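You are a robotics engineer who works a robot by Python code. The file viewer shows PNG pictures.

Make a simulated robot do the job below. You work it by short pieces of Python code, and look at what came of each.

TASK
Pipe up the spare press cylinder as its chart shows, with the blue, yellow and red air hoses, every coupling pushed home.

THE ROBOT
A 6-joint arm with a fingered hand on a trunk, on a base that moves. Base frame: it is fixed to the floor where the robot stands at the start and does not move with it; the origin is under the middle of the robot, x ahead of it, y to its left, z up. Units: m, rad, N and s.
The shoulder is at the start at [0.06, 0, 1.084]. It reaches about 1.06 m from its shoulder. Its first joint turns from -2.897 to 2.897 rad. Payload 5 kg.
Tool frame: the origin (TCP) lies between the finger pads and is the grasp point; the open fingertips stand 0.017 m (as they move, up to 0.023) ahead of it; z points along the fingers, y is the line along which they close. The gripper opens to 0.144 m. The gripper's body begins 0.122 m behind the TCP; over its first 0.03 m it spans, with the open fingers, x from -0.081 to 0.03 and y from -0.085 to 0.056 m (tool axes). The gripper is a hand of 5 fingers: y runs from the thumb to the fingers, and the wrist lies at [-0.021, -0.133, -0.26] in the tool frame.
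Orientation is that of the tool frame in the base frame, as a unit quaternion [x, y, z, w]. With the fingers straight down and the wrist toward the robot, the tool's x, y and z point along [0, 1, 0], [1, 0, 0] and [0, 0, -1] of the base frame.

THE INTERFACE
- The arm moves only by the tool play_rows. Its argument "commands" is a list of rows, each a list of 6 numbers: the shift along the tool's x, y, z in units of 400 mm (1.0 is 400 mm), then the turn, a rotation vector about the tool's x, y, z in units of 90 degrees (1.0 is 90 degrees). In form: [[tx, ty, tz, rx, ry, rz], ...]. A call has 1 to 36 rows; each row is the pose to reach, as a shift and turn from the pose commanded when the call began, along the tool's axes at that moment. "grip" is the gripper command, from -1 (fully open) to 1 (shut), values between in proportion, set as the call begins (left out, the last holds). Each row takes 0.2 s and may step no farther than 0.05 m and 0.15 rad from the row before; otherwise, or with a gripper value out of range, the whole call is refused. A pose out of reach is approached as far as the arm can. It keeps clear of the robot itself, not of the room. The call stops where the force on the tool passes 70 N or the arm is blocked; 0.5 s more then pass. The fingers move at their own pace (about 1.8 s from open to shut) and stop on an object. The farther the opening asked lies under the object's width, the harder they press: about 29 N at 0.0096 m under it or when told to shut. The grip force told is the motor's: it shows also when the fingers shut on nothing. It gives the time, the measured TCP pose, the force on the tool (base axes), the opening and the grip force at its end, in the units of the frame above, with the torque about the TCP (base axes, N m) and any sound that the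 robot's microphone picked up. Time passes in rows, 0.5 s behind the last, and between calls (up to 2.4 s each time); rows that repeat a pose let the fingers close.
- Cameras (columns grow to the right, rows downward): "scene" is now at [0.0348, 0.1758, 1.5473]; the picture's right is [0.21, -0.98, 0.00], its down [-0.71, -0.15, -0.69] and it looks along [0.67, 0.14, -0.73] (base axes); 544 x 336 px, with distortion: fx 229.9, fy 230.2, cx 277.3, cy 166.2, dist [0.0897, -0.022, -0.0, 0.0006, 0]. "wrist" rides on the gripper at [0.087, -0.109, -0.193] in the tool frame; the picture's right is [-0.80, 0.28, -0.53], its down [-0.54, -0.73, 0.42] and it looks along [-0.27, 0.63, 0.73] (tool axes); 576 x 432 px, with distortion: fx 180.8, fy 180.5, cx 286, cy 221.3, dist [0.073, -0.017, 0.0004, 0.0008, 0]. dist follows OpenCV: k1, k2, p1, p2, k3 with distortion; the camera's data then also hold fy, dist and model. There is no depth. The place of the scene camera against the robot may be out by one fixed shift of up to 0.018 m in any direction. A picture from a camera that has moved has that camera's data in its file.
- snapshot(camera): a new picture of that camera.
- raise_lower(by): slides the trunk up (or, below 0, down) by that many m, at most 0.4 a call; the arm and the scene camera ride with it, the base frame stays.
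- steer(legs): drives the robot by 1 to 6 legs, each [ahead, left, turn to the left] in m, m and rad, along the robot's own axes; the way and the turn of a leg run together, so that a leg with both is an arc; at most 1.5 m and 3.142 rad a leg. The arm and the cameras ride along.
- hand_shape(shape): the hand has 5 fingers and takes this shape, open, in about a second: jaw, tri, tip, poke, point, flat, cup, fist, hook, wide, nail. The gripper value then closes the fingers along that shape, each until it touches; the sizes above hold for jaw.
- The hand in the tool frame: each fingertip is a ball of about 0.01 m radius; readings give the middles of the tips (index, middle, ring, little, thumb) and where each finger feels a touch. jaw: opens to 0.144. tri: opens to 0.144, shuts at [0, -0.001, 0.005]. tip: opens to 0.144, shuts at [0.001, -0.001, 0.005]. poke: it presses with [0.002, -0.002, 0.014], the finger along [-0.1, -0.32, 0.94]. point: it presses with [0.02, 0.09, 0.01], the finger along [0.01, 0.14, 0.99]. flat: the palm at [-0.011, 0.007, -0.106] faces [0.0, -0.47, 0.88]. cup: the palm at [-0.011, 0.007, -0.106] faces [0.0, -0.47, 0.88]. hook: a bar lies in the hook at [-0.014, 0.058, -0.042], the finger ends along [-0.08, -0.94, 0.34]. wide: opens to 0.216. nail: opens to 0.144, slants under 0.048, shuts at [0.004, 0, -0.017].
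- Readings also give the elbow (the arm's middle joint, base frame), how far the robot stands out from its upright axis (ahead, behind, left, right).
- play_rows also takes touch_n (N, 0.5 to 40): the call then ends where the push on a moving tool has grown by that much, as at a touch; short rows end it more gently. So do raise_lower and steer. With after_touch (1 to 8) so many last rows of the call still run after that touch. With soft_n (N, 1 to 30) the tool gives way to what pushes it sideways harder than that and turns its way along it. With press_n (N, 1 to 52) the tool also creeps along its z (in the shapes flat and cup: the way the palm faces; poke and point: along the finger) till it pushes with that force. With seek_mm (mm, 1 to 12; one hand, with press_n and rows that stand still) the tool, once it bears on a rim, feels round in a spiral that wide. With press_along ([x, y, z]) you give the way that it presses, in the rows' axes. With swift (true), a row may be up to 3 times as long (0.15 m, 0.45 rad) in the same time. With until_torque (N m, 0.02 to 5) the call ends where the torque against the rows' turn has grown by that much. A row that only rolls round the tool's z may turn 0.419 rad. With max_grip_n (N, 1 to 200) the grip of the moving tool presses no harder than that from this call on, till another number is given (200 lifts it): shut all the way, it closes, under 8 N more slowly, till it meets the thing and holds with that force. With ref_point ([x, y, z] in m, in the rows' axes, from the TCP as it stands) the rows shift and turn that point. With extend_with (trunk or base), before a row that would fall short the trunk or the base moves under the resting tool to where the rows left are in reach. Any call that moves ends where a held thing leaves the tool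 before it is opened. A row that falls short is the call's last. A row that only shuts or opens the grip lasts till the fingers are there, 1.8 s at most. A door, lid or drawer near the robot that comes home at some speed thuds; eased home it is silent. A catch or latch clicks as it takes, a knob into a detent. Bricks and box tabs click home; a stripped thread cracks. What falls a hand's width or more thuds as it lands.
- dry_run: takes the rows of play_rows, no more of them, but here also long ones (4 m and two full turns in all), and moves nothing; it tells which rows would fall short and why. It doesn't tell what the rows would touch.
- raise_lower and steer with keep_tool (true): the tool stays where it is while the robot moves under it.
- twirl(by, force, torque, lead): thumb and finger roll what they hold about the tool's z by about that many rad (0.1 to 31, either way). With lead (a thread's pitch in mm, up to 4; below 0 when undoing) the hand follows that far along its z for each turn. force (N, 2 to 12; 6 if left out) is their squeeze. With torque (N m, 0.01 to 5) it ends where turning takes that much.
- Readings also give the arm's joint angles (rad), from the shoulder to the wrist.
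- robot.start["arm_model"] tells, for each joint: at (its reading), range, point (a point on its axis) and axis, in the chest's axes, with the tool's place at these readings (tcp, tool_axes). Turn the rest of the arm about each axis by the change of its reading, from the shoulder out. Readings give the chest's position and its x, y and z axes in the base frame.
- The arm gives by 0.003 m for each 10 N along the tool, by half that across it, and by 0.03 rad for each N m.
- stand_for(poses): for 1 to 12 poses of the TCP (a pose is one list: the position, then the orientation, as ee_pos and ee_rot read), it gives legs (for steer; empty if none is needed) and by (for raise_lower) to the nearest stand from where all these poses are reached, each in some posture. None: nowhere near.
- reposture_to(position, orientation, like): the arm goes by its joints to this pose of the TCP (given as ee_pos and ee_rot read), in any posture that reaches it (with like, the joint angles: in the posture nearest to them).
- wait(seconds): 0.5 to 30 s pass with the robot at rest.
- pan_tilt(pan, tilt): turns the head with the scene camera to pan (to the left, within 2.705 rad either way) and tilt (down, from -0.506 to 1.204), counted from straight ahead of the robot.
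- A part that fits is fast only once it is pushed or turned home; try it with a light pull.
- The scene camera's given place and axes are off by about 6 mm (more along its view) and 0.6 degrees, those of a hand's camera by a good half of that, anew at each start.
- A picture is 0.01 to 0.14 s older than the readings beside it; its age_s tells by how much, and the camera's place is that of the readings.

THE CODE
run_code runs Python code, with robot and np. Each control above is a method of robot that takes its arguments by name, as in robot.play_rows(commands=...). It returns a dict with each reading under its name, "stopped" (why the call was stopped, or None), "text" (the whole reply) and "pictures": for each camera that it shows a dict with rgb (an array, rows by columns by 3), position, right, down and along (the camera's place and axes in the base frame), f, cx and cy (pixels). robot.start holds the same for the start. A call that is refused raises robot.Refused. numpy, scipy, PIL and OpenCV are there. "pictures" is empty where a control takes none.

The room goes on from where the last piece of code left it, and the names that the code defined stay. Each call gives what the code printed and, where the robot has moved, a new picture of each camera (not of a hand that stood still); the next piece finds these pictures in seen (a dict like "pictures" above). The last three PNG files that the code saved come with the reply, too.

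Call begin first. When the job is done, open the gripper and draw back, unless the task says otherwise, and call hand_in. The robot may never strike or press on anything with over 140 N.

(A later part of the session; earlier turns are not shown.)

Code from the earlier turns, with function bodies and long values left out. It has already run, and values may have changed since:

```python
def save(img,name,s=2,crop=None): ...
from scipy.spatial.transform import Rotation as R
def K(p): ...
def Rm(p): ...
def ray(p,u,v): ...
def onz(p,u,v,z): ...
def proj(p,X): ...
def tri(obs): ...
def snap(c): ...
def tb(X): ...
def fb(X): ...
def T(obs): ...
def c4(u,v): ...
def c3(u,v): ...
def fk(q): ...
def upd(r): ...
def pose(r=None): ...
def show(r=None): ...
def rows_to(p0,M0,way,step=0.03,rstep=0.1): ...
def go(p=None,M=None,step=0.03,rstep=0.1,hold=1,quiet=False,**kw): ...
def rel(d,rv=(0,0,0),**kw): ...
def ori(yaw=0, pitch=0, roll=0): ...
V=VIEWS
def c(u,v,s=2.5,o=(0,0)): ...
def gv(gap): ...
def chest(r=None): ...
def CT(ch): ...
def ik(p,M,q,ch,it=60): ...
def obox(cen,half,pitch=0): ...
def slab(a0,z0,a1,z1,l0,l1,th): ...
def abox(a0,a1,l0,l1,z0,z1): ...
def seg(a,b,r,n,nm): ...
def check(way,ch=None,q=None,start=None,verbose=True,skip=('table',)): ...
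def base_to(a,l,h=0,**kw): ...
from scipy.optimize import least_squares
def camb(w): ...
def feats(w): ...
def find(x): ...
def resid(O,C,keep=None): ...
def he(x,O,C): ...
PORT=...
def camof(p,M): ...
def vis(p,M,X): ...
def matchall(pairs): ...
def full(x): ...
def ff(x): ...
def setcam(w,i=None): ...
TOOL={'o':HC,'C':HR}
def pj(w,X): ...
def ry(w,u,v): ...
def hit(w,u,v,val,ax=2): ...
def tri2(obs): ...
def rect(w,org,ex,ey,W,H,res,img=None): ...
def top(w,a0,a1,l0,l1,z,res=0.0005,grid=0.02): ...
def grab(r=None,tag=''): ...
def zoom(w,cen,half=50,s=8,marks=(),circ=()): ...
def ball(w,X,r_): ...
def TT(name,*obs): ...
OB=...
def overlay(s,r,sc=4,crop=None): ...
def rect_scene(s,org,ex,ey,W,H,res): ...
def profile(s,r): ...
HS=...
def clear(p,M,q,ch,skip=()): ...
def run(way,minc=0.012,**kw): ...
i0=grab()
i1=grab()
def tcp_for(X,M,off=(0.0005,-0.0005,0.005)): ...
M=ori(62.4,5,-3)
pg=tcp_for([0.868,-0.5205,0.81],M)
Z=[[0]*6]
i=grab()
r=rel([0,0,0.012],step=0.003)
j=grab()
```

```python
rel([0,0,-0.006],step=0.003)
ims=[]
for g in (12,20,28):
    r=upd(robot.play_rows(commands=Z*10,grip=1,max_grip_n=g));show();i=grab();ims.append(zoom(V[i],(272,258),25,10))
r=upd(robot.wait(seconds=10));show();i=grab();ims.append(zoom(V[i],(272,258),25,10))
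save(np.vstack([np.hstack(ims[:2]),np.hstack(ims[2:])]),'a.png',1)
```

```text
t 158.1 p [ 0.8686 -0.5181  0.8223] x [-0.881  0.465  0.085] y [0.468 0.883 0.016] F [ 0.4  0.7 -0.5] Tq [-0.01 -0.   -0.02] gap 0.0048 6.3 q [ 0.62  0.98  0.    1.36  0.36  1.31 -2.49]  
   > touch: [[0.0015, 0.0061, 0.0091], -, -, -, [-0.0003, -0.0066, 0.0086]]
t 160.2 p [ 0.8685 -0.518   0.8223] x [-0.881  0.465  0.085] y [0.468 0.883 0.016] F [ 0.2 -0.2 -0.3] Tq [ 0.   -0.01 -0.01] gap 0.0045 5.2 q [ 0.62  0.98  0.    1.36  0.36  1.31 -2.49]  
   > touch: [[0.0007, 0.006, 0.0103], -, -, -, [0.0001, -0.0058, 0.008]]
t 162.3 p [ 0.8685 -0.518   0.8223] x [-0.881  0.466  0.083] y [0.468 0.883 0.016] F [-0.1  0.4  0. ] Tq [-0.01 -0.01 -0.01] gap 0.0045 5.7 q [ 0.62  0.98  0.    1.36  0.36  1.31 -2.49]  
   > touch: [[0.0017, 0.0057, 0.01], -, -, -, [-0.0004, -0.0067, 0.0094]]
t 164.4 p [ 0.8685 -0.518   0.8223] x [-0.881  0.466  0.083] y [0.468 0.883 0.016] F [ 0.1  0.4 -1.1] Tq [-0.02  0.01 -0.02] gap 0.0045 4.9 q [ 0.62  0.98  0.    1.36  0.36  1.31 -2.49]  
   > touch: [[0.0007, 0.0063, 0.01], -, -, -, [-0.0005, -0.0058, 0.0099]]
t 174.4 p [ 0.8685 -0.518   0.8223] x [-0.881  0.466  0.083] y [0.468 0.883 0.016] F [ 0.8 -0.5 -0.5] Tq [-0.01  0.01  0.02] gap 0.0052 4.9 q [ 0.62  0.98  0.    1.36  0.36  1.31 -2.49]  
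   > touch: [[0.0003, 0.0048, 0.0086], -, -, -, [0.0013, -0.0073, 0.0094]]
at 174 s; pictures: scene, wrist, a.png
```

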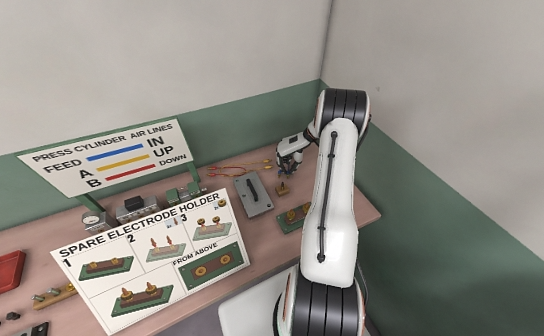

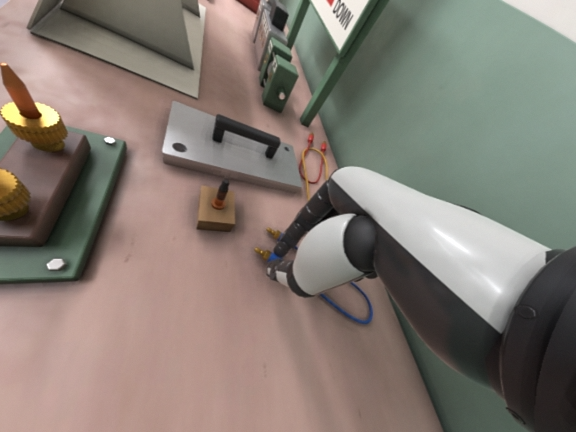

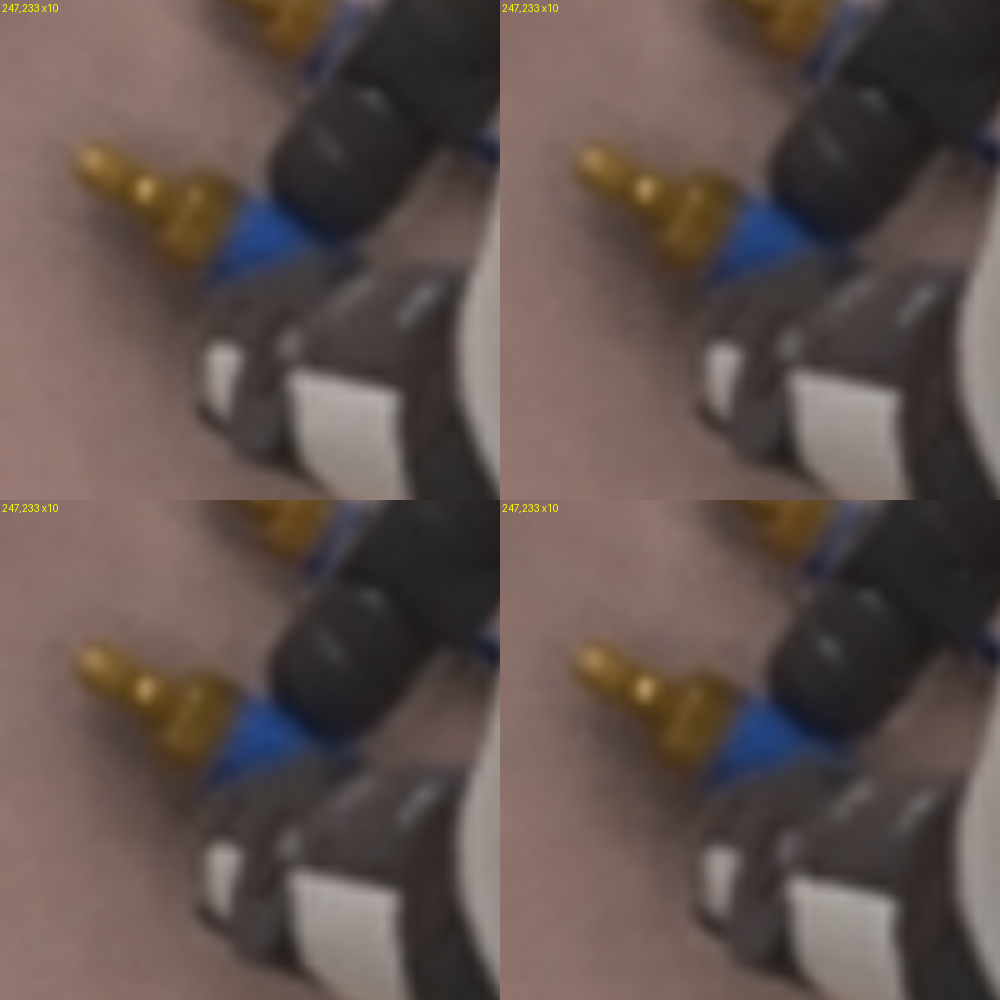

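```python
rel([0,0,0.006],step=0.003)
rel([-0.005,-0.035,0],step=0.01)
p,M=pose();r=go([p[0],p[1],0.814],step=0.002,hold=0,touch_n=2)
r=upd(robot.play_rows(commands=Z*4,grip=gv(0.024)));show()
rel([0,0,0.07],step=0.015)
r=upd(robot.hand_shape(shape='nail'));r=upd(robot.play_rows(commands=Z*4,grip=gv(0.024)));show();i=grab();print(r['fingertips'])
save(top(V[i],0.8,0.95,-0.61,-0.46,0.8065,0.0002,0.01),'a.png',1)
```

```text
t 175.1 p [ 0.8683 -0.5192  0.8293] x [-0.881  0.466  0.083] y [0.468 0.884 0.014] F [ 0.3 -0.3 -0.1] Tq [ 0.01  0.   -0.01] gap 0.0052 4.8 q [ 0.62  0.97  0.    1.37  0.36  1.32 -2.49]  
   > touch: [[0.0011, 0.0057, 0.009], -, -, -, [0.001, -0.0067, 0.0092]]
t 176.3 p [ 0.8642 -0.5543  0.8275] x [-0.882  0.464  0.084] y [0.467 0.884 0.018] F [ 0.1  0.5 -0.5] Tq [ 0.03 -0.01 -0.02] gap 0.0028 5.0 q [ 0.67  1.01  0.    1.28  0.3   1.39 -2.52]  
   > touch: [[0.0007, 0.0058, 0.0094], -, -, -, [0.0002, -0.0058, 0.0088]]
t 178.2 p [ 0.8642 -0.5568  0.8187] x [-0.882  0.464  0.085] y [0.467 0.884 0.016] F [-0.7 -0.2  1.4] Tq [ 0.01  0.01 -0.03] gap 0.0028 4.8 q [ 0.67  1.03  0.    1.28  0.31  1.38 -2.52] STOP stopped in row 7: the force on the tool changed by as much as was asked; the commanded pose now lies on the row's line, as far along as the tool got
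   > touch: [[0.0004, 0.0046, 0.0101], -, -, -, [0.0002, -0.0063, 0.0089]]
t 180.1 p [ 0.8641 -0.5568  0.8184] x [-0.882  0.464  0.085] y [0.467 0.884 0.016] F [-0.1 -0.  -0.4] Tq [-0.02  0.01  0.  ] gap 0.0249 0.0 q [ 0.67  1.03  0.    1.28  0.31  1.38 -2.52]  
t 181.6 p [ 0.8635 -0.5549  0.8887] x [-0.881  0.466  0.081] y [0.468 0.884 0.013] F [0.1 1.1 0. ] Tq [ 0.01 -0.03 -0.02] gap 0.0249 0.0 q [ 0.67  0.9   0.    1.31  0.26  1.46 -2.49]  
t 185.6 p [ 0.8635 -0.5549  0.8887] x [-0.882  0.464  0.083] y [0.466 0.884 0.016] F [ 0.1  0.6 -0.3] Tq [ 0.01 -0.01  0.01] gap 0.0246 0.0 q [ 0.67  0.91  0.    1.31  0.26  1.46 -2.48]  
[[0.0045, 0.022, -0.0155], [-0.0113, -0.0063, -0.0663], [-0.0366, -0.0095, -0.0777], [-0.0508, -0.012, -0.0869], [0.0033, -0.0228, -0.0182]]
at 186 s; pictures: scene, wrist, a.png
```

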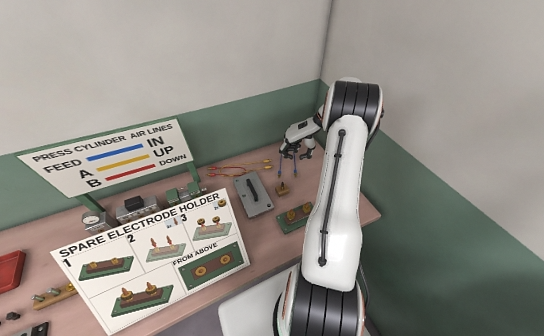

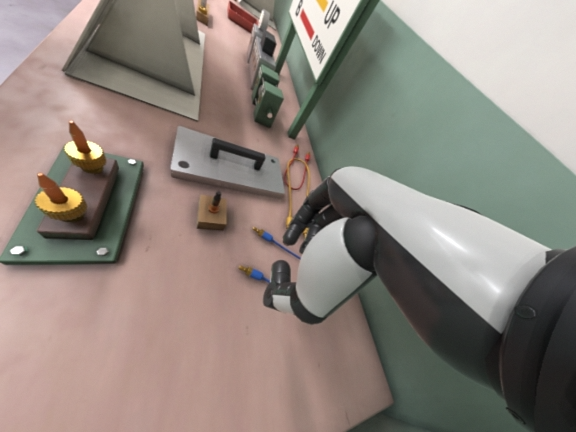

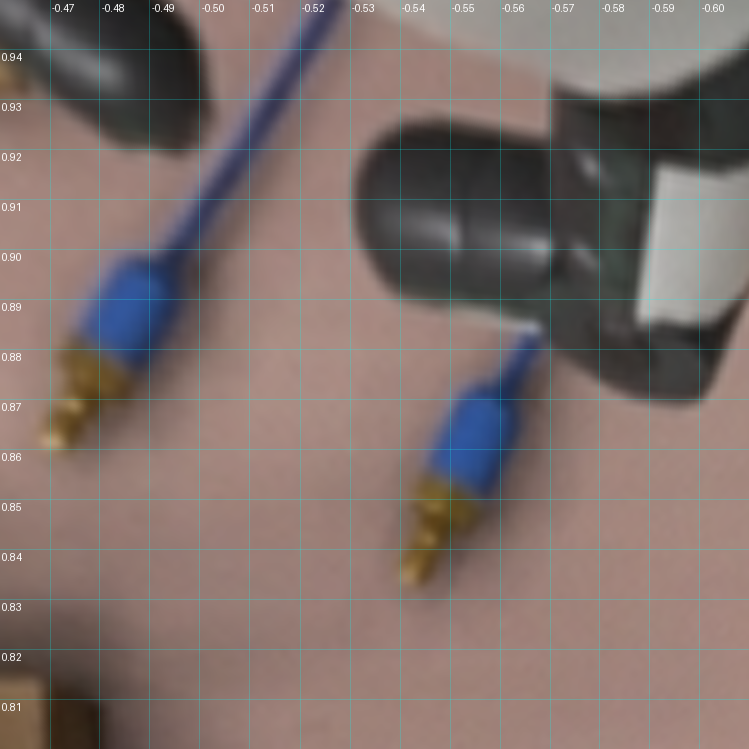

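```python
M=ori(66,5,-1.5);NOFF=(0.0037,-0.0003,-0.016)
pg=tcp_for([0.862,-0.554,0.809],M,NOFF);print(pg)
go(pg+[0,0,0.02],M,hold=2);i0=grab()
r=go(pg+[0,0,-0.006],M,step=0.002,hold=0,touch_n=2.5)
r=upd(robot.play_rows(commands=Z*4,press_n=3));show();i1=grab()
r=upd(robot.play_rows(commands=Z*8,press_n=3,grip=1,max_grip_n=5));show();i2=grab();print(r['fingertips'])
r=rel([0,0,0.01],step=0.003);i3=grab();print(r['fingertips'])
ims=[zoom(V[i],(278,258),25,10) for i in (i0,i1,i2,i3)]
save(np.vstack([np.hstack(ims[:2]),np.hstack(ims[2:])]),'a.png',1)
```

```text
[ 0.8644 -0.5543  0.7928]
t 186.9 p [ 0.8676 -0.5561  0.8136] x [-0.913  0.399  0.087] y [0.403 0.915 0.024] F [-0.3  0.4 -0.4] Tq [ 0.01  0.05 -0.03] gap 0.0246 0.1 q [ 0.66  1.08  0.    1.21  0.25  1.45 -2.56]  
t 190.0 p [ 0.8636 -0.5539  0.7942] x [-0.911  0.402  0.089] y [0.405 0.914 0.022] F [ 0.7 -1.3  1.7] Tq [0.03 0.   0.  ] gap 0.0247 0.1 q [ 0.66  1.1   0.    1.21  0.27  1.42 -2.57] STOP stopped in row 13: the force on the tool changed by as much as was asked; the commanded pose now lies on the row's line, as far along as the tool got
   > touch: [-, -, -, -, [-0.0023, -0.0144, -0.0072]]
t 190.9 p [ 0.8637 -0.5538  0.7941] x [-0.911  0.402  0.089] y [0.405 0.914 0.022] F [0.5 1.  2.9] Tq [-0.01  0.01 -0.02] gap 0.0247 0.0 q [ 0.66  1.11  0.    1.21  0.27  1.42 -2.57]  
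   > touch: [-, -, -, -, [-0.0018, -0.0154, -0.007]]
t 193.0 p [ 0.863  -0.552   0.7938] x [-0.911  0.402  0.089] y [0.405 0.914 0.022] F [0.2 0.1 2.6] Tq [ 0.03 -0.04  0.  ] gap 0.0084 4.7 q [ 0.66  1.1   0.    1.21  0.27  1.42 -2.57]  
   > touch: [[0.0059, 0.0059, -0.013], -, -, -, [0.0025, -0.008, -0.0136]]
[[0.0045, 0.0128, -0.0159], [-0.012, -0.0039, -0.0794], [-0.0347, -0.008, -0.09], [-0.0518, -0.0092, -0.0984], [0.0032, -0.0167, -0.0181]]
t 194.1 p [ 0.8642 -0.5517  0.8017] x [-0.912  0.402  0.087] y [0.405 0.914 0.024] F [0.2 0.4 0. ] Tq [0.01 0.   0.01] gap 0.0079 5.2 q [ 0.66  1.09  0.    1.22  0.27  1.43 -2.57]  
   > touch: [[0.0045, 0.0047, -0.0144], -, -, -, [0.0029, -0.0083, -0.0148]]
[[0.0045, 0.0128, -0.0159], [-0.0124, -0.0039, -0.0812], [-0.035, -0.008, -0.0915], [-0.0518, -0.0092, -0.0984], [0.0032, -0.0167, -0.0181]]
at 194 s; pictures: scene, wrist, a.png
```

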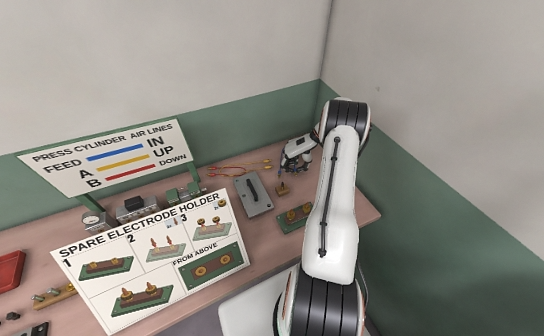

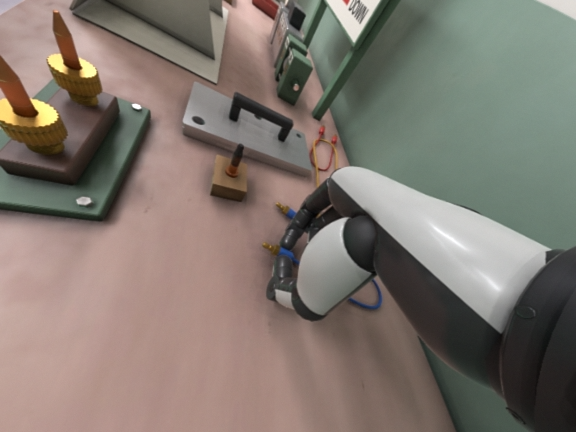

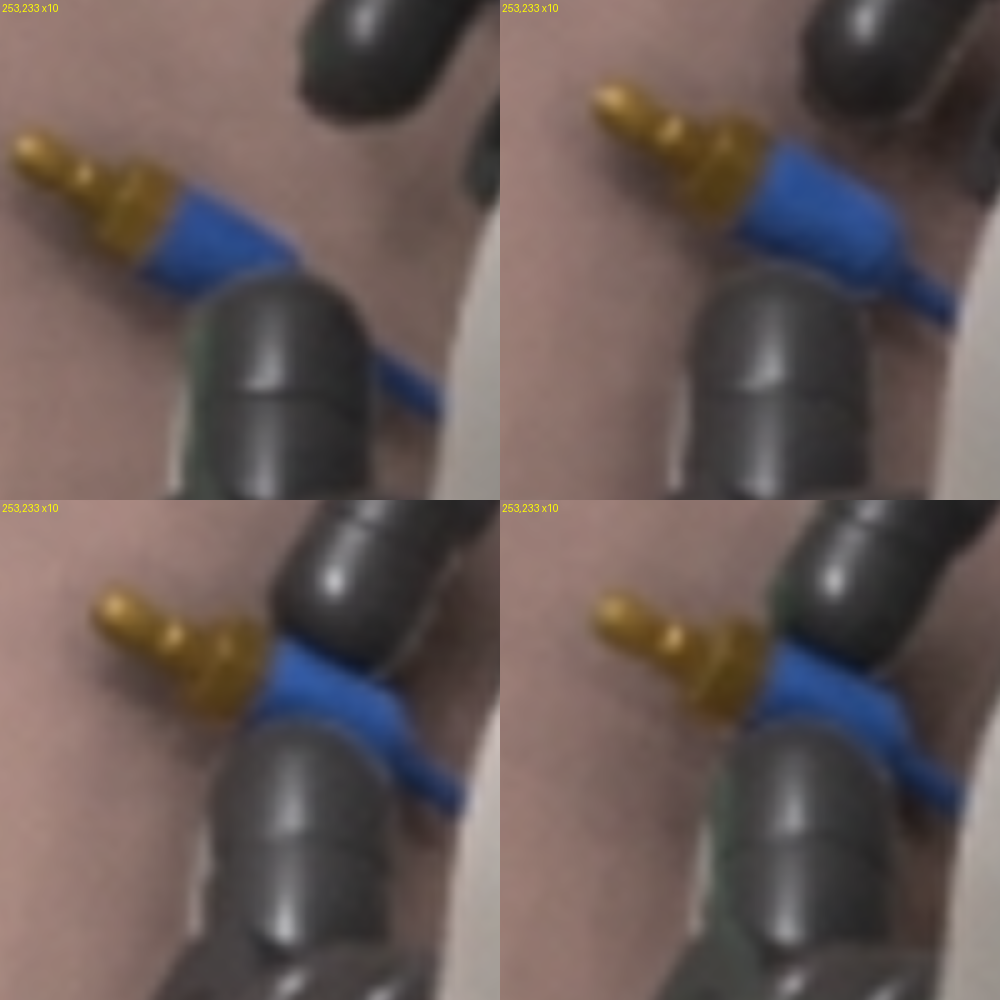

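```python
ims=[]
for g in (10,18,28):
    r=upd(robot.play_rows(commands=Z*10,grip=1,max_grip_n=g));show();i=grab();ims.append(zoom(V[i],(278,255),25,10))
r=upd(robot.wait(seconds=10));show();i=grab();ims.append(zoom(V[i],(278,255),25,10));print(r['fingertips'])
save(np.vstack([np.hstack(ims[:2]),np.hstack(ims[2:])]),'a.png',1)
```

```text
t 196.2 p [ 0.8642 -0.5516  0.8013] x [-0.911  0.402  0.089] y [0.405 0.914 0.022] F [-0.1  0.5  0.3] Tq [-0.03  0.01 -0.02] gap 0.0064 10.4 q [ 0.66  1.09  0.    1.21  0.27  1.43 -2.57]  
   > touch: [[0.0038, 0.0055, -0.0138], -, -, -, [0.0031, -0.0075, -0.0149]]
t 198.5 p [ 0.8642 -0.5516  0.8013] x [-0.911  0.402  0.089] y [0.405 0.914 0.022] F [-0.5  0.1  0.6] Tq [0. 0. 0.] gap 0.0058 17.9 q [ 0.66  1.09  0.    1.21  0.27  1.43 -2.57]  
   > touch: [[0.0055, 0.0056, -0.0137], -, -, -, [0.0042, -0.0077, -0.0149]]
t 200.9 p [ 0.8642 -0.5516  0.8013] x [-0.911  0.402  0.089] y [0.405 0.914 0.022] F [ 0.1 -0.1  0.5] Tq [ 0.04 -0.02  0.02] gap 0.0046 28.2 q [ 0.66  1.09  0.    1.21  0.27  1.43 -2.57]  
   > touch: [[0.0051, 0.0055, -0.0133], -, -, -, [0.0036, -0.007, -0.0147]]
t 211.2 p [ 0.8642 -0.5516  0.8013] x [-0.911  0.402  0.089] y [0.405 0.914 0.022] F [ 0.4 -0.2  0.1] Tq [-0.04 -0.   -0.04] gap 0.0044 27.8 q [ 0.66  1.09  0.    1.21  0.27  1.43 -2.57]  
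   > touch: [[0.0037, 0.0042, -0.0143], -, -, -, [0.0033, -0.0072, -0.0157]]
[[0.0048, 0.0105, -0.0154], [-0.0124, -0.0029, -0.0836], [-0.0362, -0.0063, -0.0928], [-0.0534, -0.0079, -0.1], [0.0029, -0.015, -0.018]]
at 211 s; pictures: scene, wrist, a.png
```

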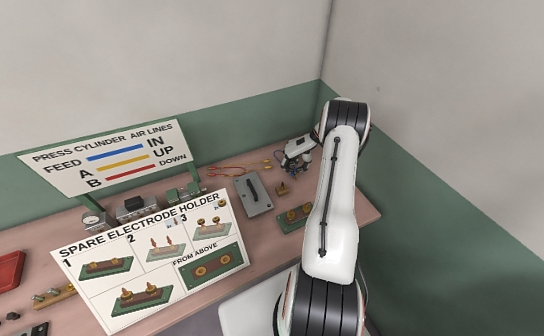

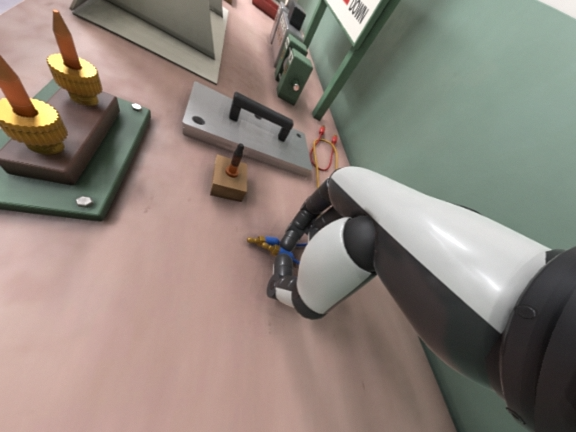

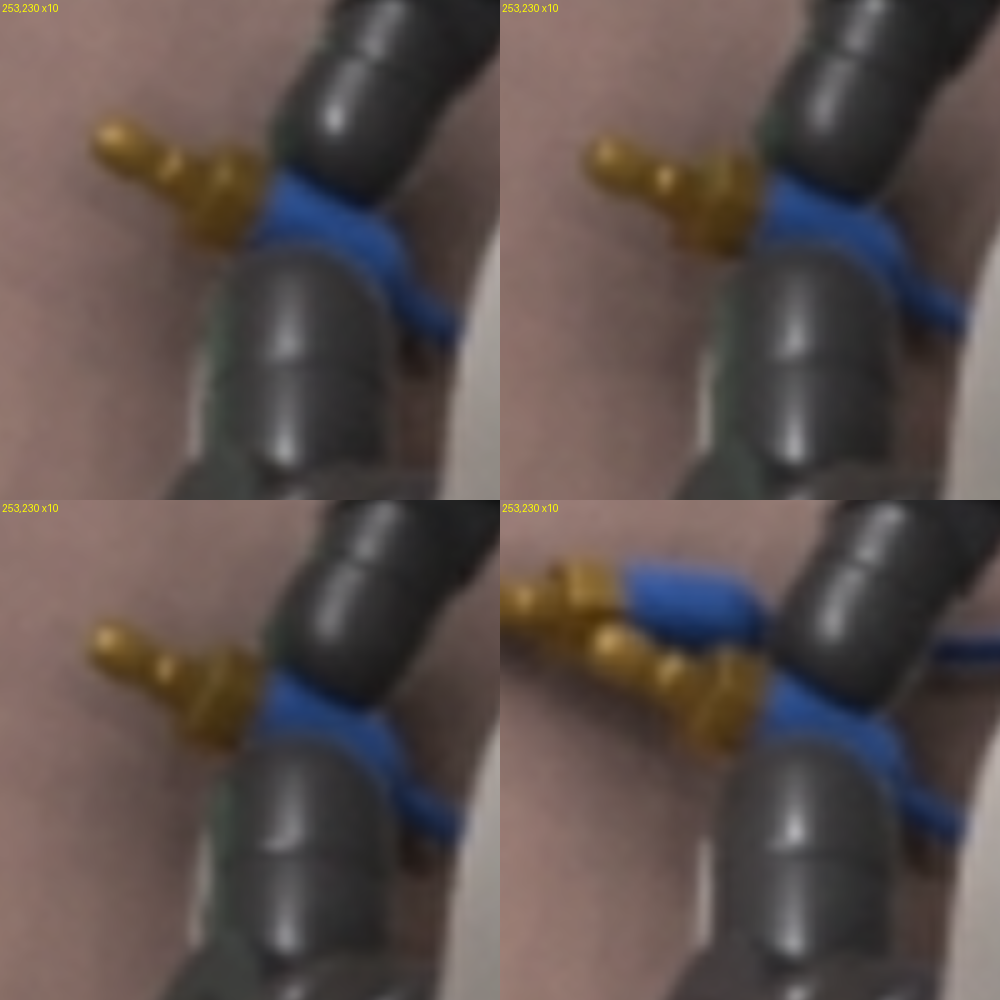

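```python
def jit(n=4):
    out=[]
    for _ in range(n): out.append(snap('wrist'))
    return out
rows=[]
for g in (8,12):
    r=upd(robot.play_rows(commands=Z*6,grip=1,max_grip_n=g));show()
    rows.append(np.hstack([zoom(w,(274,252),20,8) for w in jit(4)]))
save(np.vstack(rows),'a.png',1)
```

```text
t 212.5 p [ 0.8642 -0.5516  0.8013] x [-0.911  0.402  0.089] y [0.405 0.914 0.022] F [ 0.4 -0.8  0.1] Tq [-0.03 -0.03  0.  ] gap 0.0044 8.3 q [ 0.66  1.09  0.    1.21  0.27  1.43 -2.57]  
   > touch: [[0.0046, 0.0048, -0.0132], -, -, -, [0.0032, -0.0081, -0.0134]]
t 213.8 p [ 0.8642 -0.5516  0.8013] x [-0.911  0.402  0.089] y [0.405 0.914 0.022] F [-0.1  0.4 -0.2] Tq [0.   0.   0.02] gap 0.0049 11.9 q [ 0.66  1.09  0.    1.21  0.27  1.43 -2.57]  
   > touch: [[0.0041, 0.0044, -0.0137], -, -, -, [0.0043, -0.0083, -0.0145]]
at 214 s; pictures: scene, wrist, a.png
```

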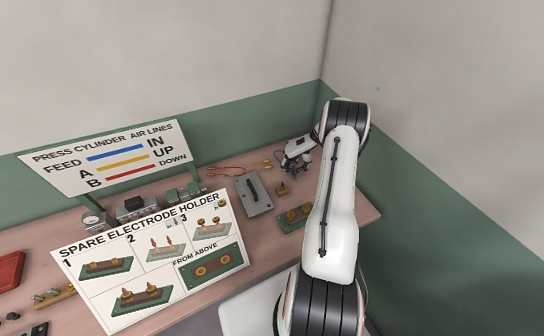

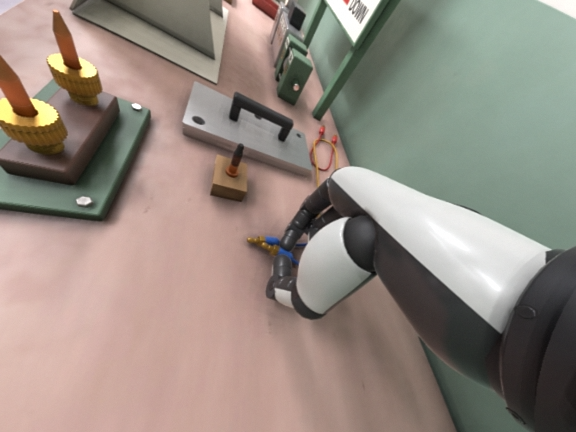

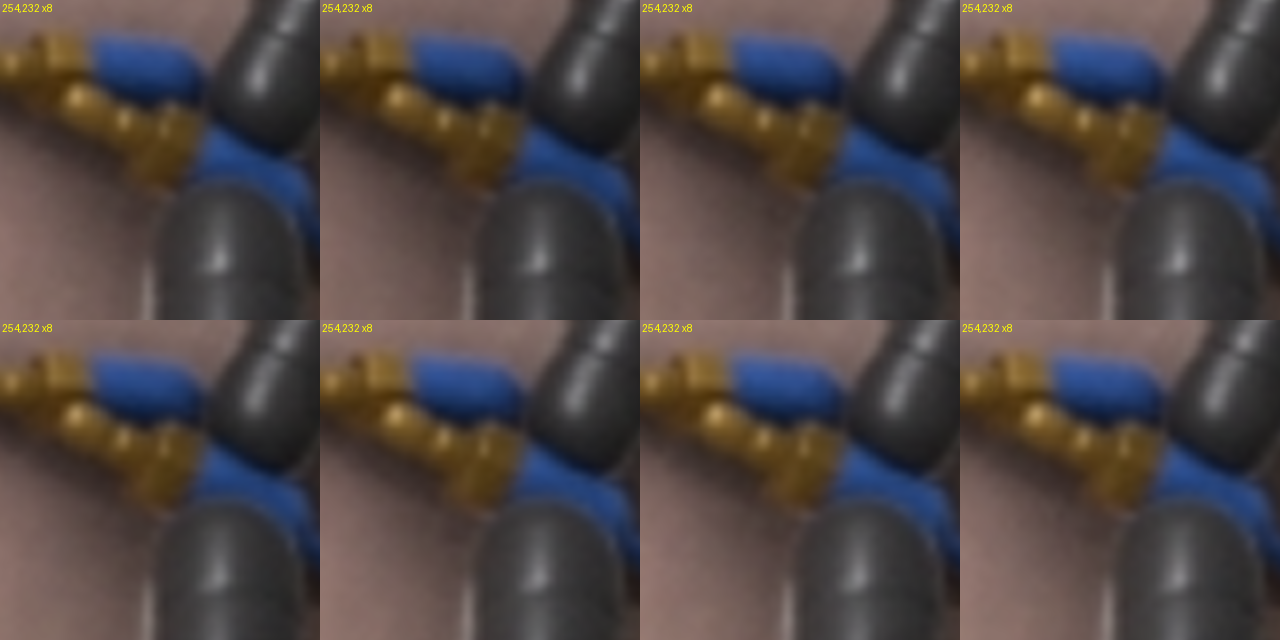

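```python
ids=[grab()]
p,M=pose()
for tgt in ([0.875,-0.56,0.88],[0.90,-0.56,1.0],[0.90,-0.55,1.12],[0.89,-0.54,1.22]):
    go(tgt,M,step=0.012);ids.append(grab())
save(np.hstack([zoom(V[i],(274,252),20,8) for i in ids]),'a.png',1)
s=snap('scene');save(s,'b.png',6,(230,60,370,240))
```

```text
t 215.8 p [ 0.8718 -0.5627  0.881 ] x [-0.909  0.407  0.089] y [0.41  0.912 0.024] F [0.1 0.5 0.2] Tq [0.02 0.02 0.01] gap 0.0048 11.7 q [ 0.66  0.98  0.    1.2   0.2   1.55 -2.53]  
   > touch: [[0.005, 0.0047, -0.0136], -, -, -, [0.0041, -0.0083, -0.015]]
t 218.3 p [ 0.9003 -0.5577  1.0003] x [-0.912  0.401  0.089] y [0.405 0.914 0.024] F [ 0.2 -1.  -0.4] Tq [-0.01  0.01  0.02] gap 0.0049 11.5 q [ 0.63  0.88  0.    1.06  0.08  1.78 -2.47]  
   > touch: [[0.0049, 0.0049, -0.0144], -, -, -, [0.004, -0.0081, -0.0147]]
t 220.7 p [ 0.9025 -0.5521  1.1186] x [-0.912  0.401  0.089] y [0.405 0.914 0.024] F [ 0.5  0.9 -0.2] Tq [ 0.01 -0.03 -0.02] gap 0.0049 11.9 q [ 0.62  0.8   0.    0.91 -0.05  2.04 -2.46]  
   > touch: [[0.0052, 0.005, -0.0141], -, -, -, [0.0039, -0.0079, -0.0157]]
t 223.3 p [ 0.889  -0.5393  1.2201] x [-0.912  0.401  0.089] y [0.405 0.914 0.024] F [ 0.6  0.3 -0.4] Tq [-0.01  0.03 -0.01] gap 0.0049 11.1 q [ 0.62  0.74  0.    0.76 -0.19  2.31 -2.49]  
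   > touch: [[0.0051, 0.0049, -0.0141], -, -, -, [0.0042, -0.0082, -0.0149]]
at 224 s; pictures: scene, wrist, a.png, b.png
```

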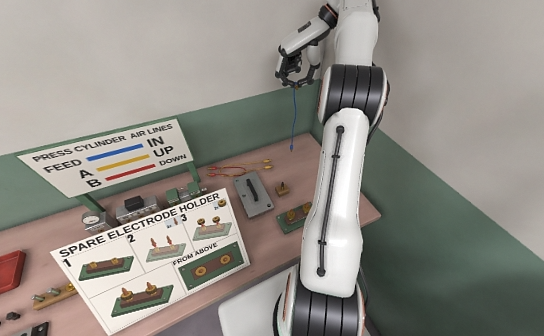

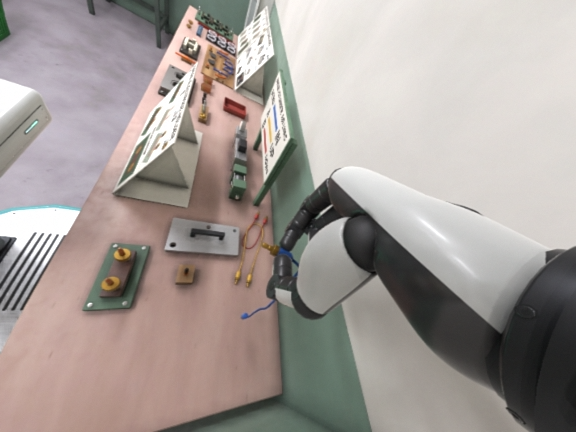

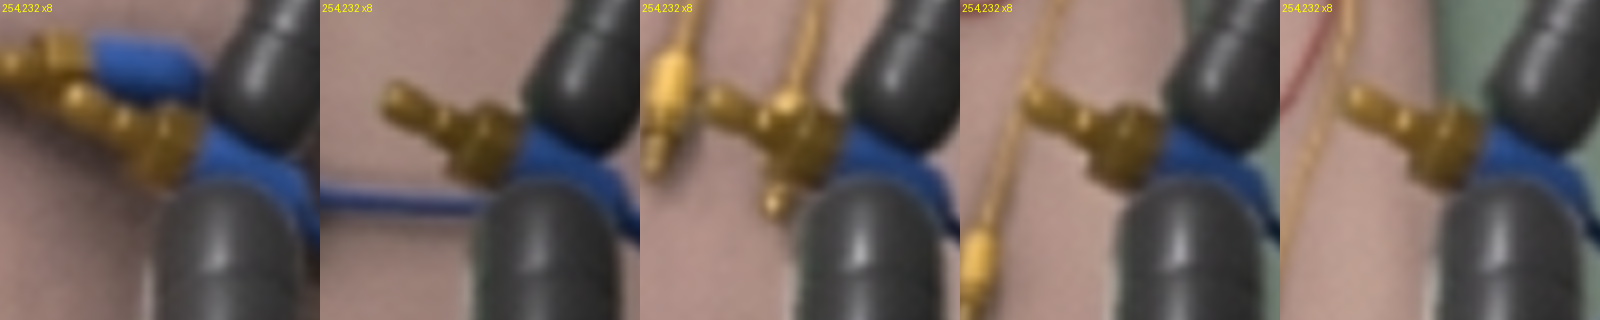

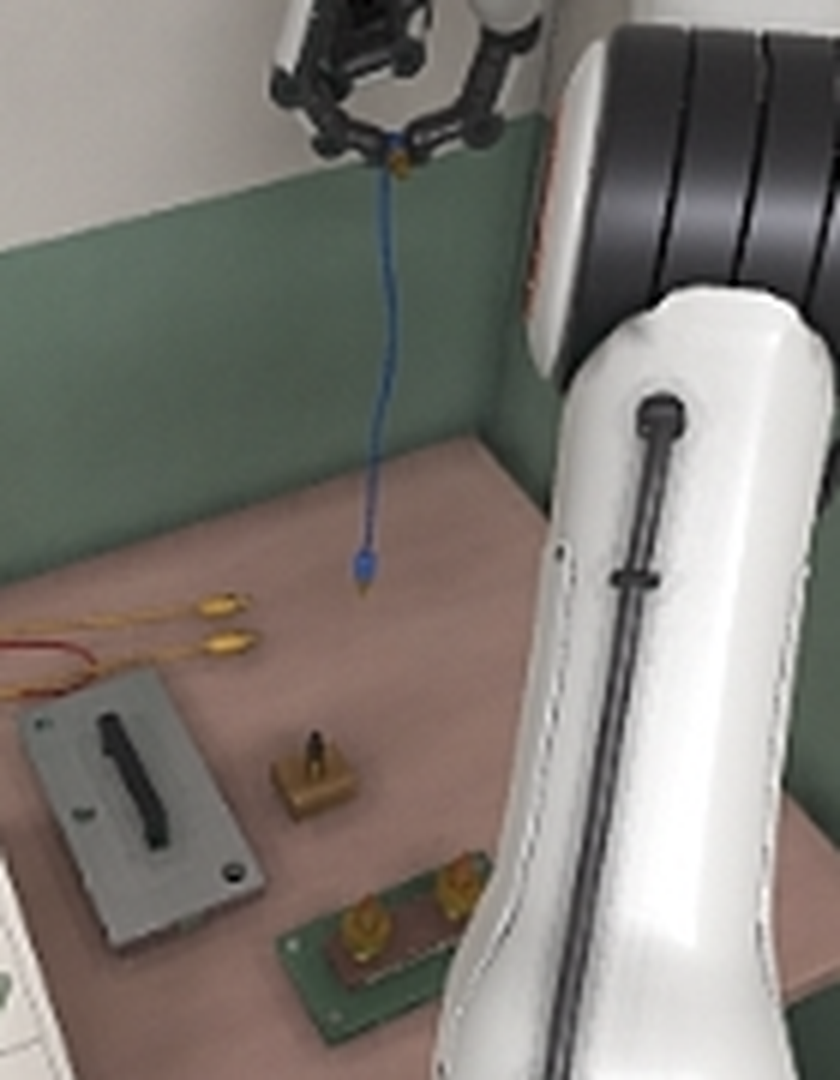

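```python
def sc_tri(s,uvs,w,uvw):
    o,d=ray(s,*uvs);o,d=tb(o),tb(d);d2=ry(w,*uvw);t=np.linalg.lstsq(np.c_[d,-d2],w['o']-o,rcond=None)[0];return (o+t[0]*d+w['o']+t[1]*d2)/2
print('free tip',sc_tri(s,(230+363/6,60+595/6),V[-1],(241,318)))
way=[([0.80,-0.45,1.28],ori(60,5,-1.5)),([0.60,-0.30,1.43],ori(58,5,-1.5))]
run(way,step=0.012,hold=4)
robot.pan_tilt(pan=-0.5,tilt=0.5);s=snap('scene');i=grab();p,M=pose()
uv=proj(s,fb(p+M@[0.01,0,-0.014]));print(uv,M.T@(tb(s['position'])-p))
tp=V[i]['tips']
save(np.hstack([zoom(s,uv,30,12,proj(s,fb([p+M@tp[0],p+M@tp[4]]))),zoom(V[i],(276,252),30,12,pj(TOOL,tp[[0,4]]))]),'a.png',1)
```

```text
free tip [ 0.962  -0.5745  0.8001]
t 236.6 p [ 0.5998 -0.2983  1.4273] x [-0.846  0.526  0.09 ] y [0.53  0.848 0.022] F [ 0.2 -0.6 -0.6] Tq [0.01 0.01 0.06] gap 0.0042 11.8 q [ 0.56 -0.38  0.    1.63 -0.22  2.44 -2.25]  
   > touch: [[0.0052, 0.0051, -0.0129], -, -, -, [0.0043, -0.0082, -0.0145]]
[250.4223 199.6449] [ 0.3313 -0.0543 -0.2149]
at 238 s; pictures: scene, wrist, a.png
```

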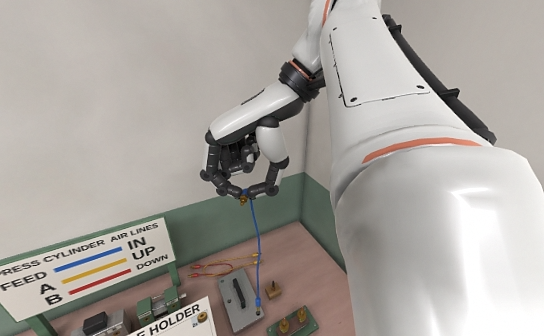

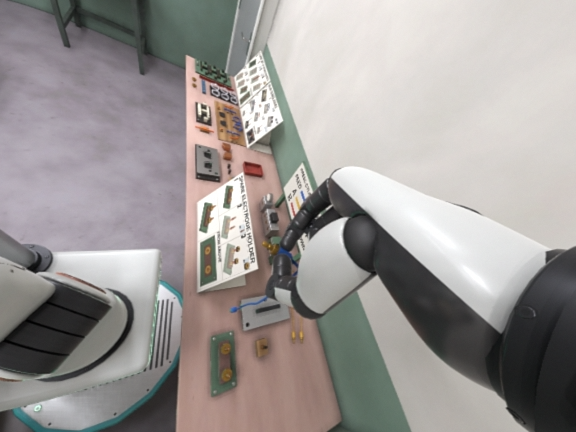

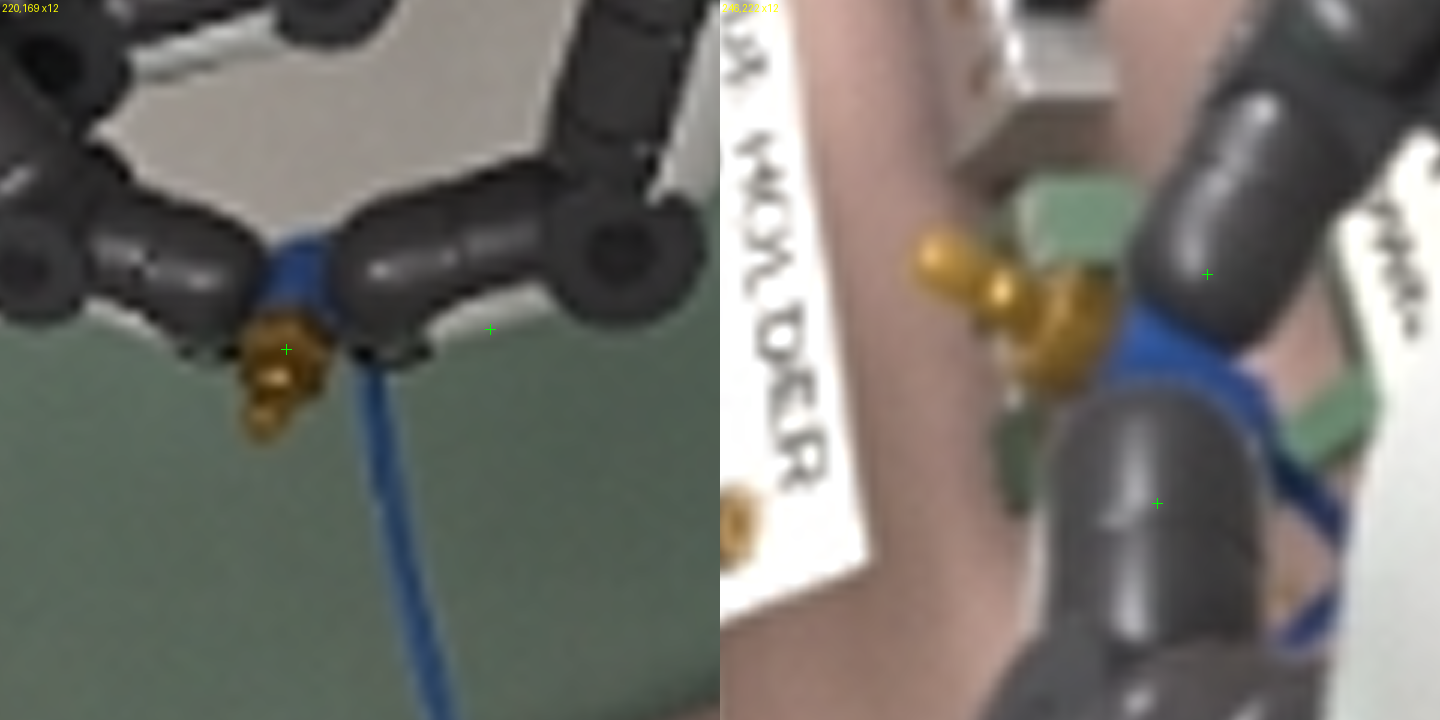

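```python
def zp(x,y,x0,y0,s): return np.array([x0+(x+.5)/s-.5,y0+(y+.5)/s-.5])
PROF=[(0.0005,0.0015),(0.003,0.003),(0.0135,0.003),(0.014,0.0068),(0.021,0.0068),(0.036,0.0062),(0.0435,0.0045)]
def rings(tip,d,prj):
    e1=np.cross(d,[0,0.3,1]);e1/=np.linalg.norm(e1);e2=np.cross(d,e1);t=np.linspace(0,2*np.pi,24)[:,None]
    return [prj(tip-s_*d+r_*(np.cos(t)*e1+np.sin(t)*e2)) for s_,r_ in PROF]
def dirv(yaw,pit): return np.array([np.cos(yaw)*np.cos(pit),np.sin(yaw)*np.cos(pit),np.sin(pit)])
def fit2(wobs,sobs,s,p,M,gy=-0.0016,gz=-0.0135,pit0=None):
    def f(x):
        d=dirv(x[3],x[4]);tip=x[:3];out=[]
        for s_,uv,wt in wobs: out+=list((pj(TOOL,tip-s_*d)-uv)*wt)
        for s_,uv,wt in sobs: out+=list((proj(s,fb(p+M@(tip-s_*d)))+x[5:7]-uv)*wt)
        G=tip-d*(tip[0]-0.0045)/d[0];out+=[(G[1]-gy)/0.0006,(G[2]-gz)/0.001,x[5]/50,x[6]/50]
        if pit0 is not None: out.append((x[4]-np.radians(pit0))/np.radians(1.5))
        return out
    so=least_squares(f,[0.036,0,-0.011,0,0.08,0,0],x_scale=[1e-3]*3+[0.02]*2+[1,1]);x=so.x
    print('tip',x[:3],'yaw,pitch',np.degrees(x[3:5]).round(1),'shift',x[5:].round(1),'res',np.round(so.fun,1));return x[:3],dirv(x[3],x[4]),x[5:]
wobs=[(0.003,zp(220,258,246,222,12),3),(0.021,zp(388,345,246,222,12),2)]
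sobs=[(0.003,zp(262,422,220,169,12),3),(0.0175,zp(285,355,220,169,12),2),(0.04,zp(308,262,220,169,12),1.5)]
tipT,dT_,sh=fit2(wobs,sobs,s,p,M)
tip1,d1,_=fit2(wobs,[],s,p,M,pit0=5)
save(np.hstack([zoom(s,uv,30,12,(),rings(tipT,dT_,lambda X:proj(s,fb(p+X@M.T))+sh)),zoom(V[i],(276,252),30,12,(),rings(tipT,dT_,lambda X:pj(TOOL,X)))]),'a.png',1)
```

```text
tip [ 0.0343 -0.0012 -0.0117] yaw,pitch [0.5 4.2] shift [-7.6 -4.4] res [ 1.   0.1 -1.7  0.1  0.4  0.2 -0.5 -0.  -0.  -0.4  0.2 -0.4 -0.2 -0.1]
tip [ 0.0342 -0.0012 -0.0113] yaw,pitch [0.5 5.2] shift [0. 0.] res [ 0.9  0.3 -1.6 -0.   0.3 -0.5  0.   0.   0.1]
at 238 s; pictures: a.png
```

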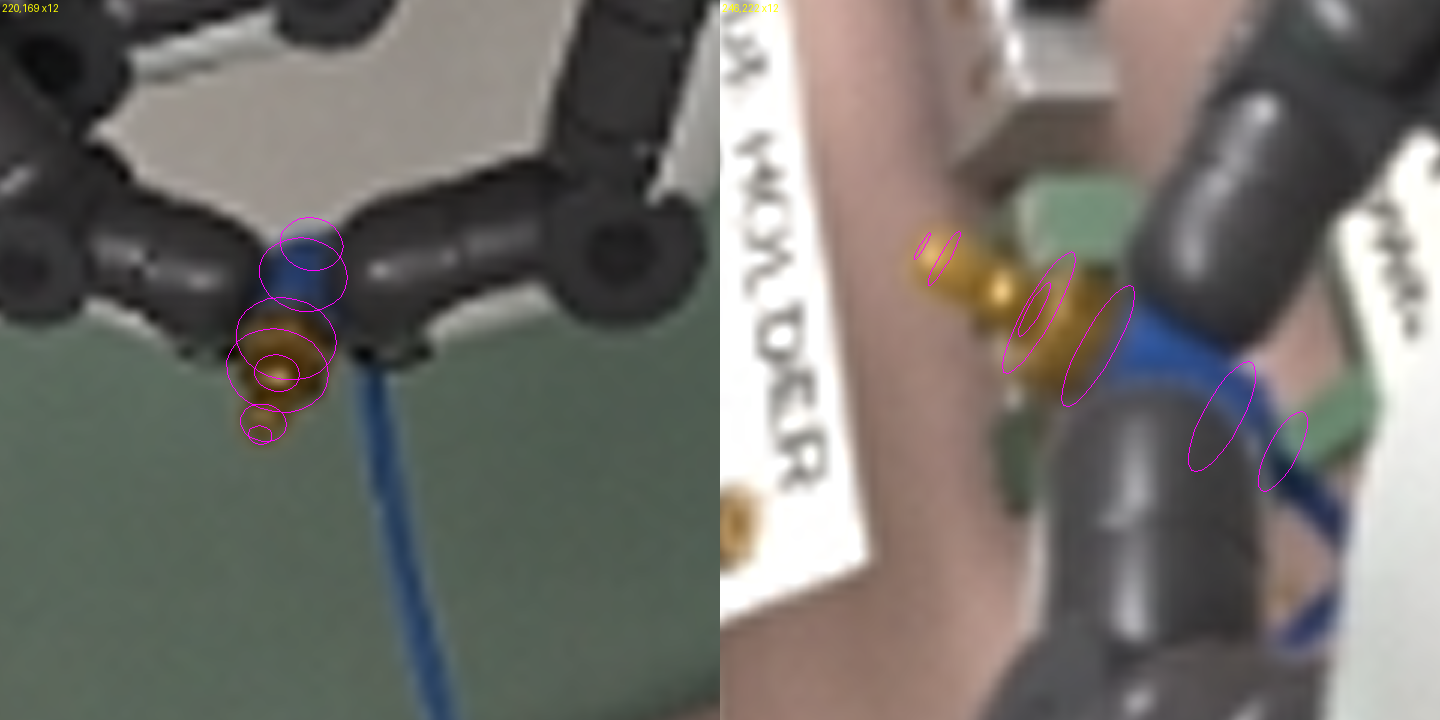

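```python
HS_tip=list(HS)
HS_body=[h for h in HS if h[2] not in('index','index1','thumb','thenar')]
HS_nail=seg([0.0045,0.013,-0.0155],[0.006,0.04,-0.019],0.0095,5,'index')+seg([0.006,0.04,-0.019],[0.01,0.061,-0.05],0.011,4,'index')+seg([0.01,0.061,-0.05],[0.015,0.046,-0.113],0.013,5,'index1')\
 +seg([0.003,-0.016,-0.018],[0.002,-0.047,-0.026],0.0105,5,'thumb')+seg([0.002,-0.047,-0.026],[0.002,-0.057,-0.072],0.013,4,'thumb')+seg([0.005,-0.05,-0.095],[0.005,-0.038,-0.135],0.024,3,'thenar')+HS_body
HS=HS_nail
TIP=np.array([0.0348,-0.0012,-0.0116]);DIR=dirv(np.radians(0.5),np.radians(4.6))
def ins_M(roll=0,d=None,yaw=0,pit=0):
    d=DIR if d is None else d
    # frame of the plug in the tool: x along the plug
    y=np.array([0,1.,0]);y=y-d*(y@d);y/=np.linalg.norm(y);P=np.c_[d,y,np.cross(d,y)]
    return R.from_euler('zy',[yaw,-pit],degrees=True).as_matrix()@ori(-90,0,roll)@P.T
def ins_p(port,depth,M,dl=0,dz=0): return PORT[port]+[depth,dl,dz]-M@TIP
save(np.hstack([top(V[i],0.62,1.1,0.1,0.66,0.80,0.0007) for i in (16,17)]),'a.png',1)
Mi=ins_M(10);print(Mi)
ch1=chest();qq,_=check([([0.86,-0.32,1.36],ori(55,5)),([0.86,-0.2,1.33],ori(0,5)),([0.855,-0.05,1.33],ori(-45,5))])
ch2=[0.27,0.2,1.173,0];st_=(np.array([0.855,-0.05,1.33]),ori(-45,5));qq,e=ik(*st_,qq,ch2);print(qq,e)
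check([([0.855,0.2,1.33],Mi),([0.87,0.42,1.28],Mi),([0.885,0.42,1.21],Mi),([0.86,0.26,1.03],Mi),([0.845,0.16,0.92],Mi),(ins_p('IN',-0.008,Mi),Mi),(ins_p('IN',0.015,Mi),Mi)],ch2,qq,st_);
```

```text
[[ 0.9967  0.0087  0.0802]
 [-0.0054 -0.9848  0.1738]
 [ 0.0805 -0.1736 -0.9815]]
[ 0.86 -0.32  1.36] err 0.000 q [ 0.32  0.26  0.    1.13 -0.01  1.98 -1.84] min|q6| 1.98 worst [(0.131, 'wall', 'knuck'), (0.259, 'rwall', 'wrist')] end [(0.131, 'wall', 'knuck'), (0.259, 'rwall', 'wrist')]
[ 0.86 -0.2   1.33] err 0.000 q [-0.11 -0.12  0.    1.64 -0.3   1.13 -0.19] min|q6| 1.13 worst [(0.133, 'wall', 'knuck'), (0.256, 'air', 'index')] end [(0.151, 'wall', 'index1'), (0.2, 'air', 'index')]
[ 0.855 -0.05   1.33 ] err 0.000 q [-0.64  0.16  0.    1.33 -1.18  1.78  0.9 ] min|q6| 1.14 worst [(0.151, 'wall', 'index1'), (0.198, 'air', 'index')] end [(0.17, 'wall', 'index1'), (0.203, 'air', 'index')]
[ 0.4366 -0.0151  0.      1.5354 -0.4859  1.1618  0.1071] 4.366766972762404e-06
[0.855 0.2   1.33 ] err 0.000 q [-0.18  0.14  0.    1.31 -1.19  2.09  1.  ] min|q6| 1.21 worst [(0.138, 'wall', 'cam'), (0.21, 'air', 'index')] end [(0.138, 'wall', 'cam'), (0.21, 'air', 'index')]
[0.87 0.42 1.28] err 0.000 q [-0.55  0.42  0.    1.06 -1.3   2.32  1.22] min|q6| 2.10 worst [(0.123, 'wall', 'cam'), (0.203, 'air', 'index')] end [(0.123, 'wall', 'cam'), (0.203, 'air', 'index')]
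[0.885 0.42  1.21 ] err 0.000 q [-0.54  0.44  0.    1.21 -1.14  2.07  1.43] min|q6| 2.07 worst [(0.108, 'wall', 'cam'), (0.151, 'air', 'index1')] end [(0.108, 'wall', 'cam'), (0.151, 'air', 'index1')]
[0.86 0.26 1.03] err 0.000 q [-0.29  0.31  0.    1.84 -0.9   1.32  1.78] min|q6| 1.32 worst [(0.067, 'el', 'curl'), (0.102, 'air', 'knuck')] end [(0.067, 'el', 'curl'), (0.102, 'air', 'knuck')]
[0.845 0.16  0.92 ] err 0.000 q [-0.1   0.41  0.    2.02 -0.94  0.95  1.95] min|q6| 0.95 worst [(0.027, 'el', 'palm'), (0.048, 'air', 'cam')] end [(0.027, 'el', 'palm'), (0.048, 'air', 'cam')]
[0.8489 0.1238 0.8364] err 0.000 q [-0.02  0.6   0.    2.   -1.04  0.76  2.13] min|q6| 0.76 worst [(0.023, 'valve', 'index1'), (0.031, 'reg', 'thumb')] end [(0.023, 'valve', 'index1'), (0.031, 'reg', 'thumb')]
[0.8719 0.1238 0.8364] err 0.000 q [-0.02  0.64  0.    1.93 -1.01  0.79  2.07] min|q6| 0.79 worst [(-0.0, 'valve', 'index1'), (0.01, 'reg', 'thumb')] end [(-0.0, 'valve', 'index1'), (0.01, 'reg', 'thumb')]
at 238 s; pictures: a.png
```

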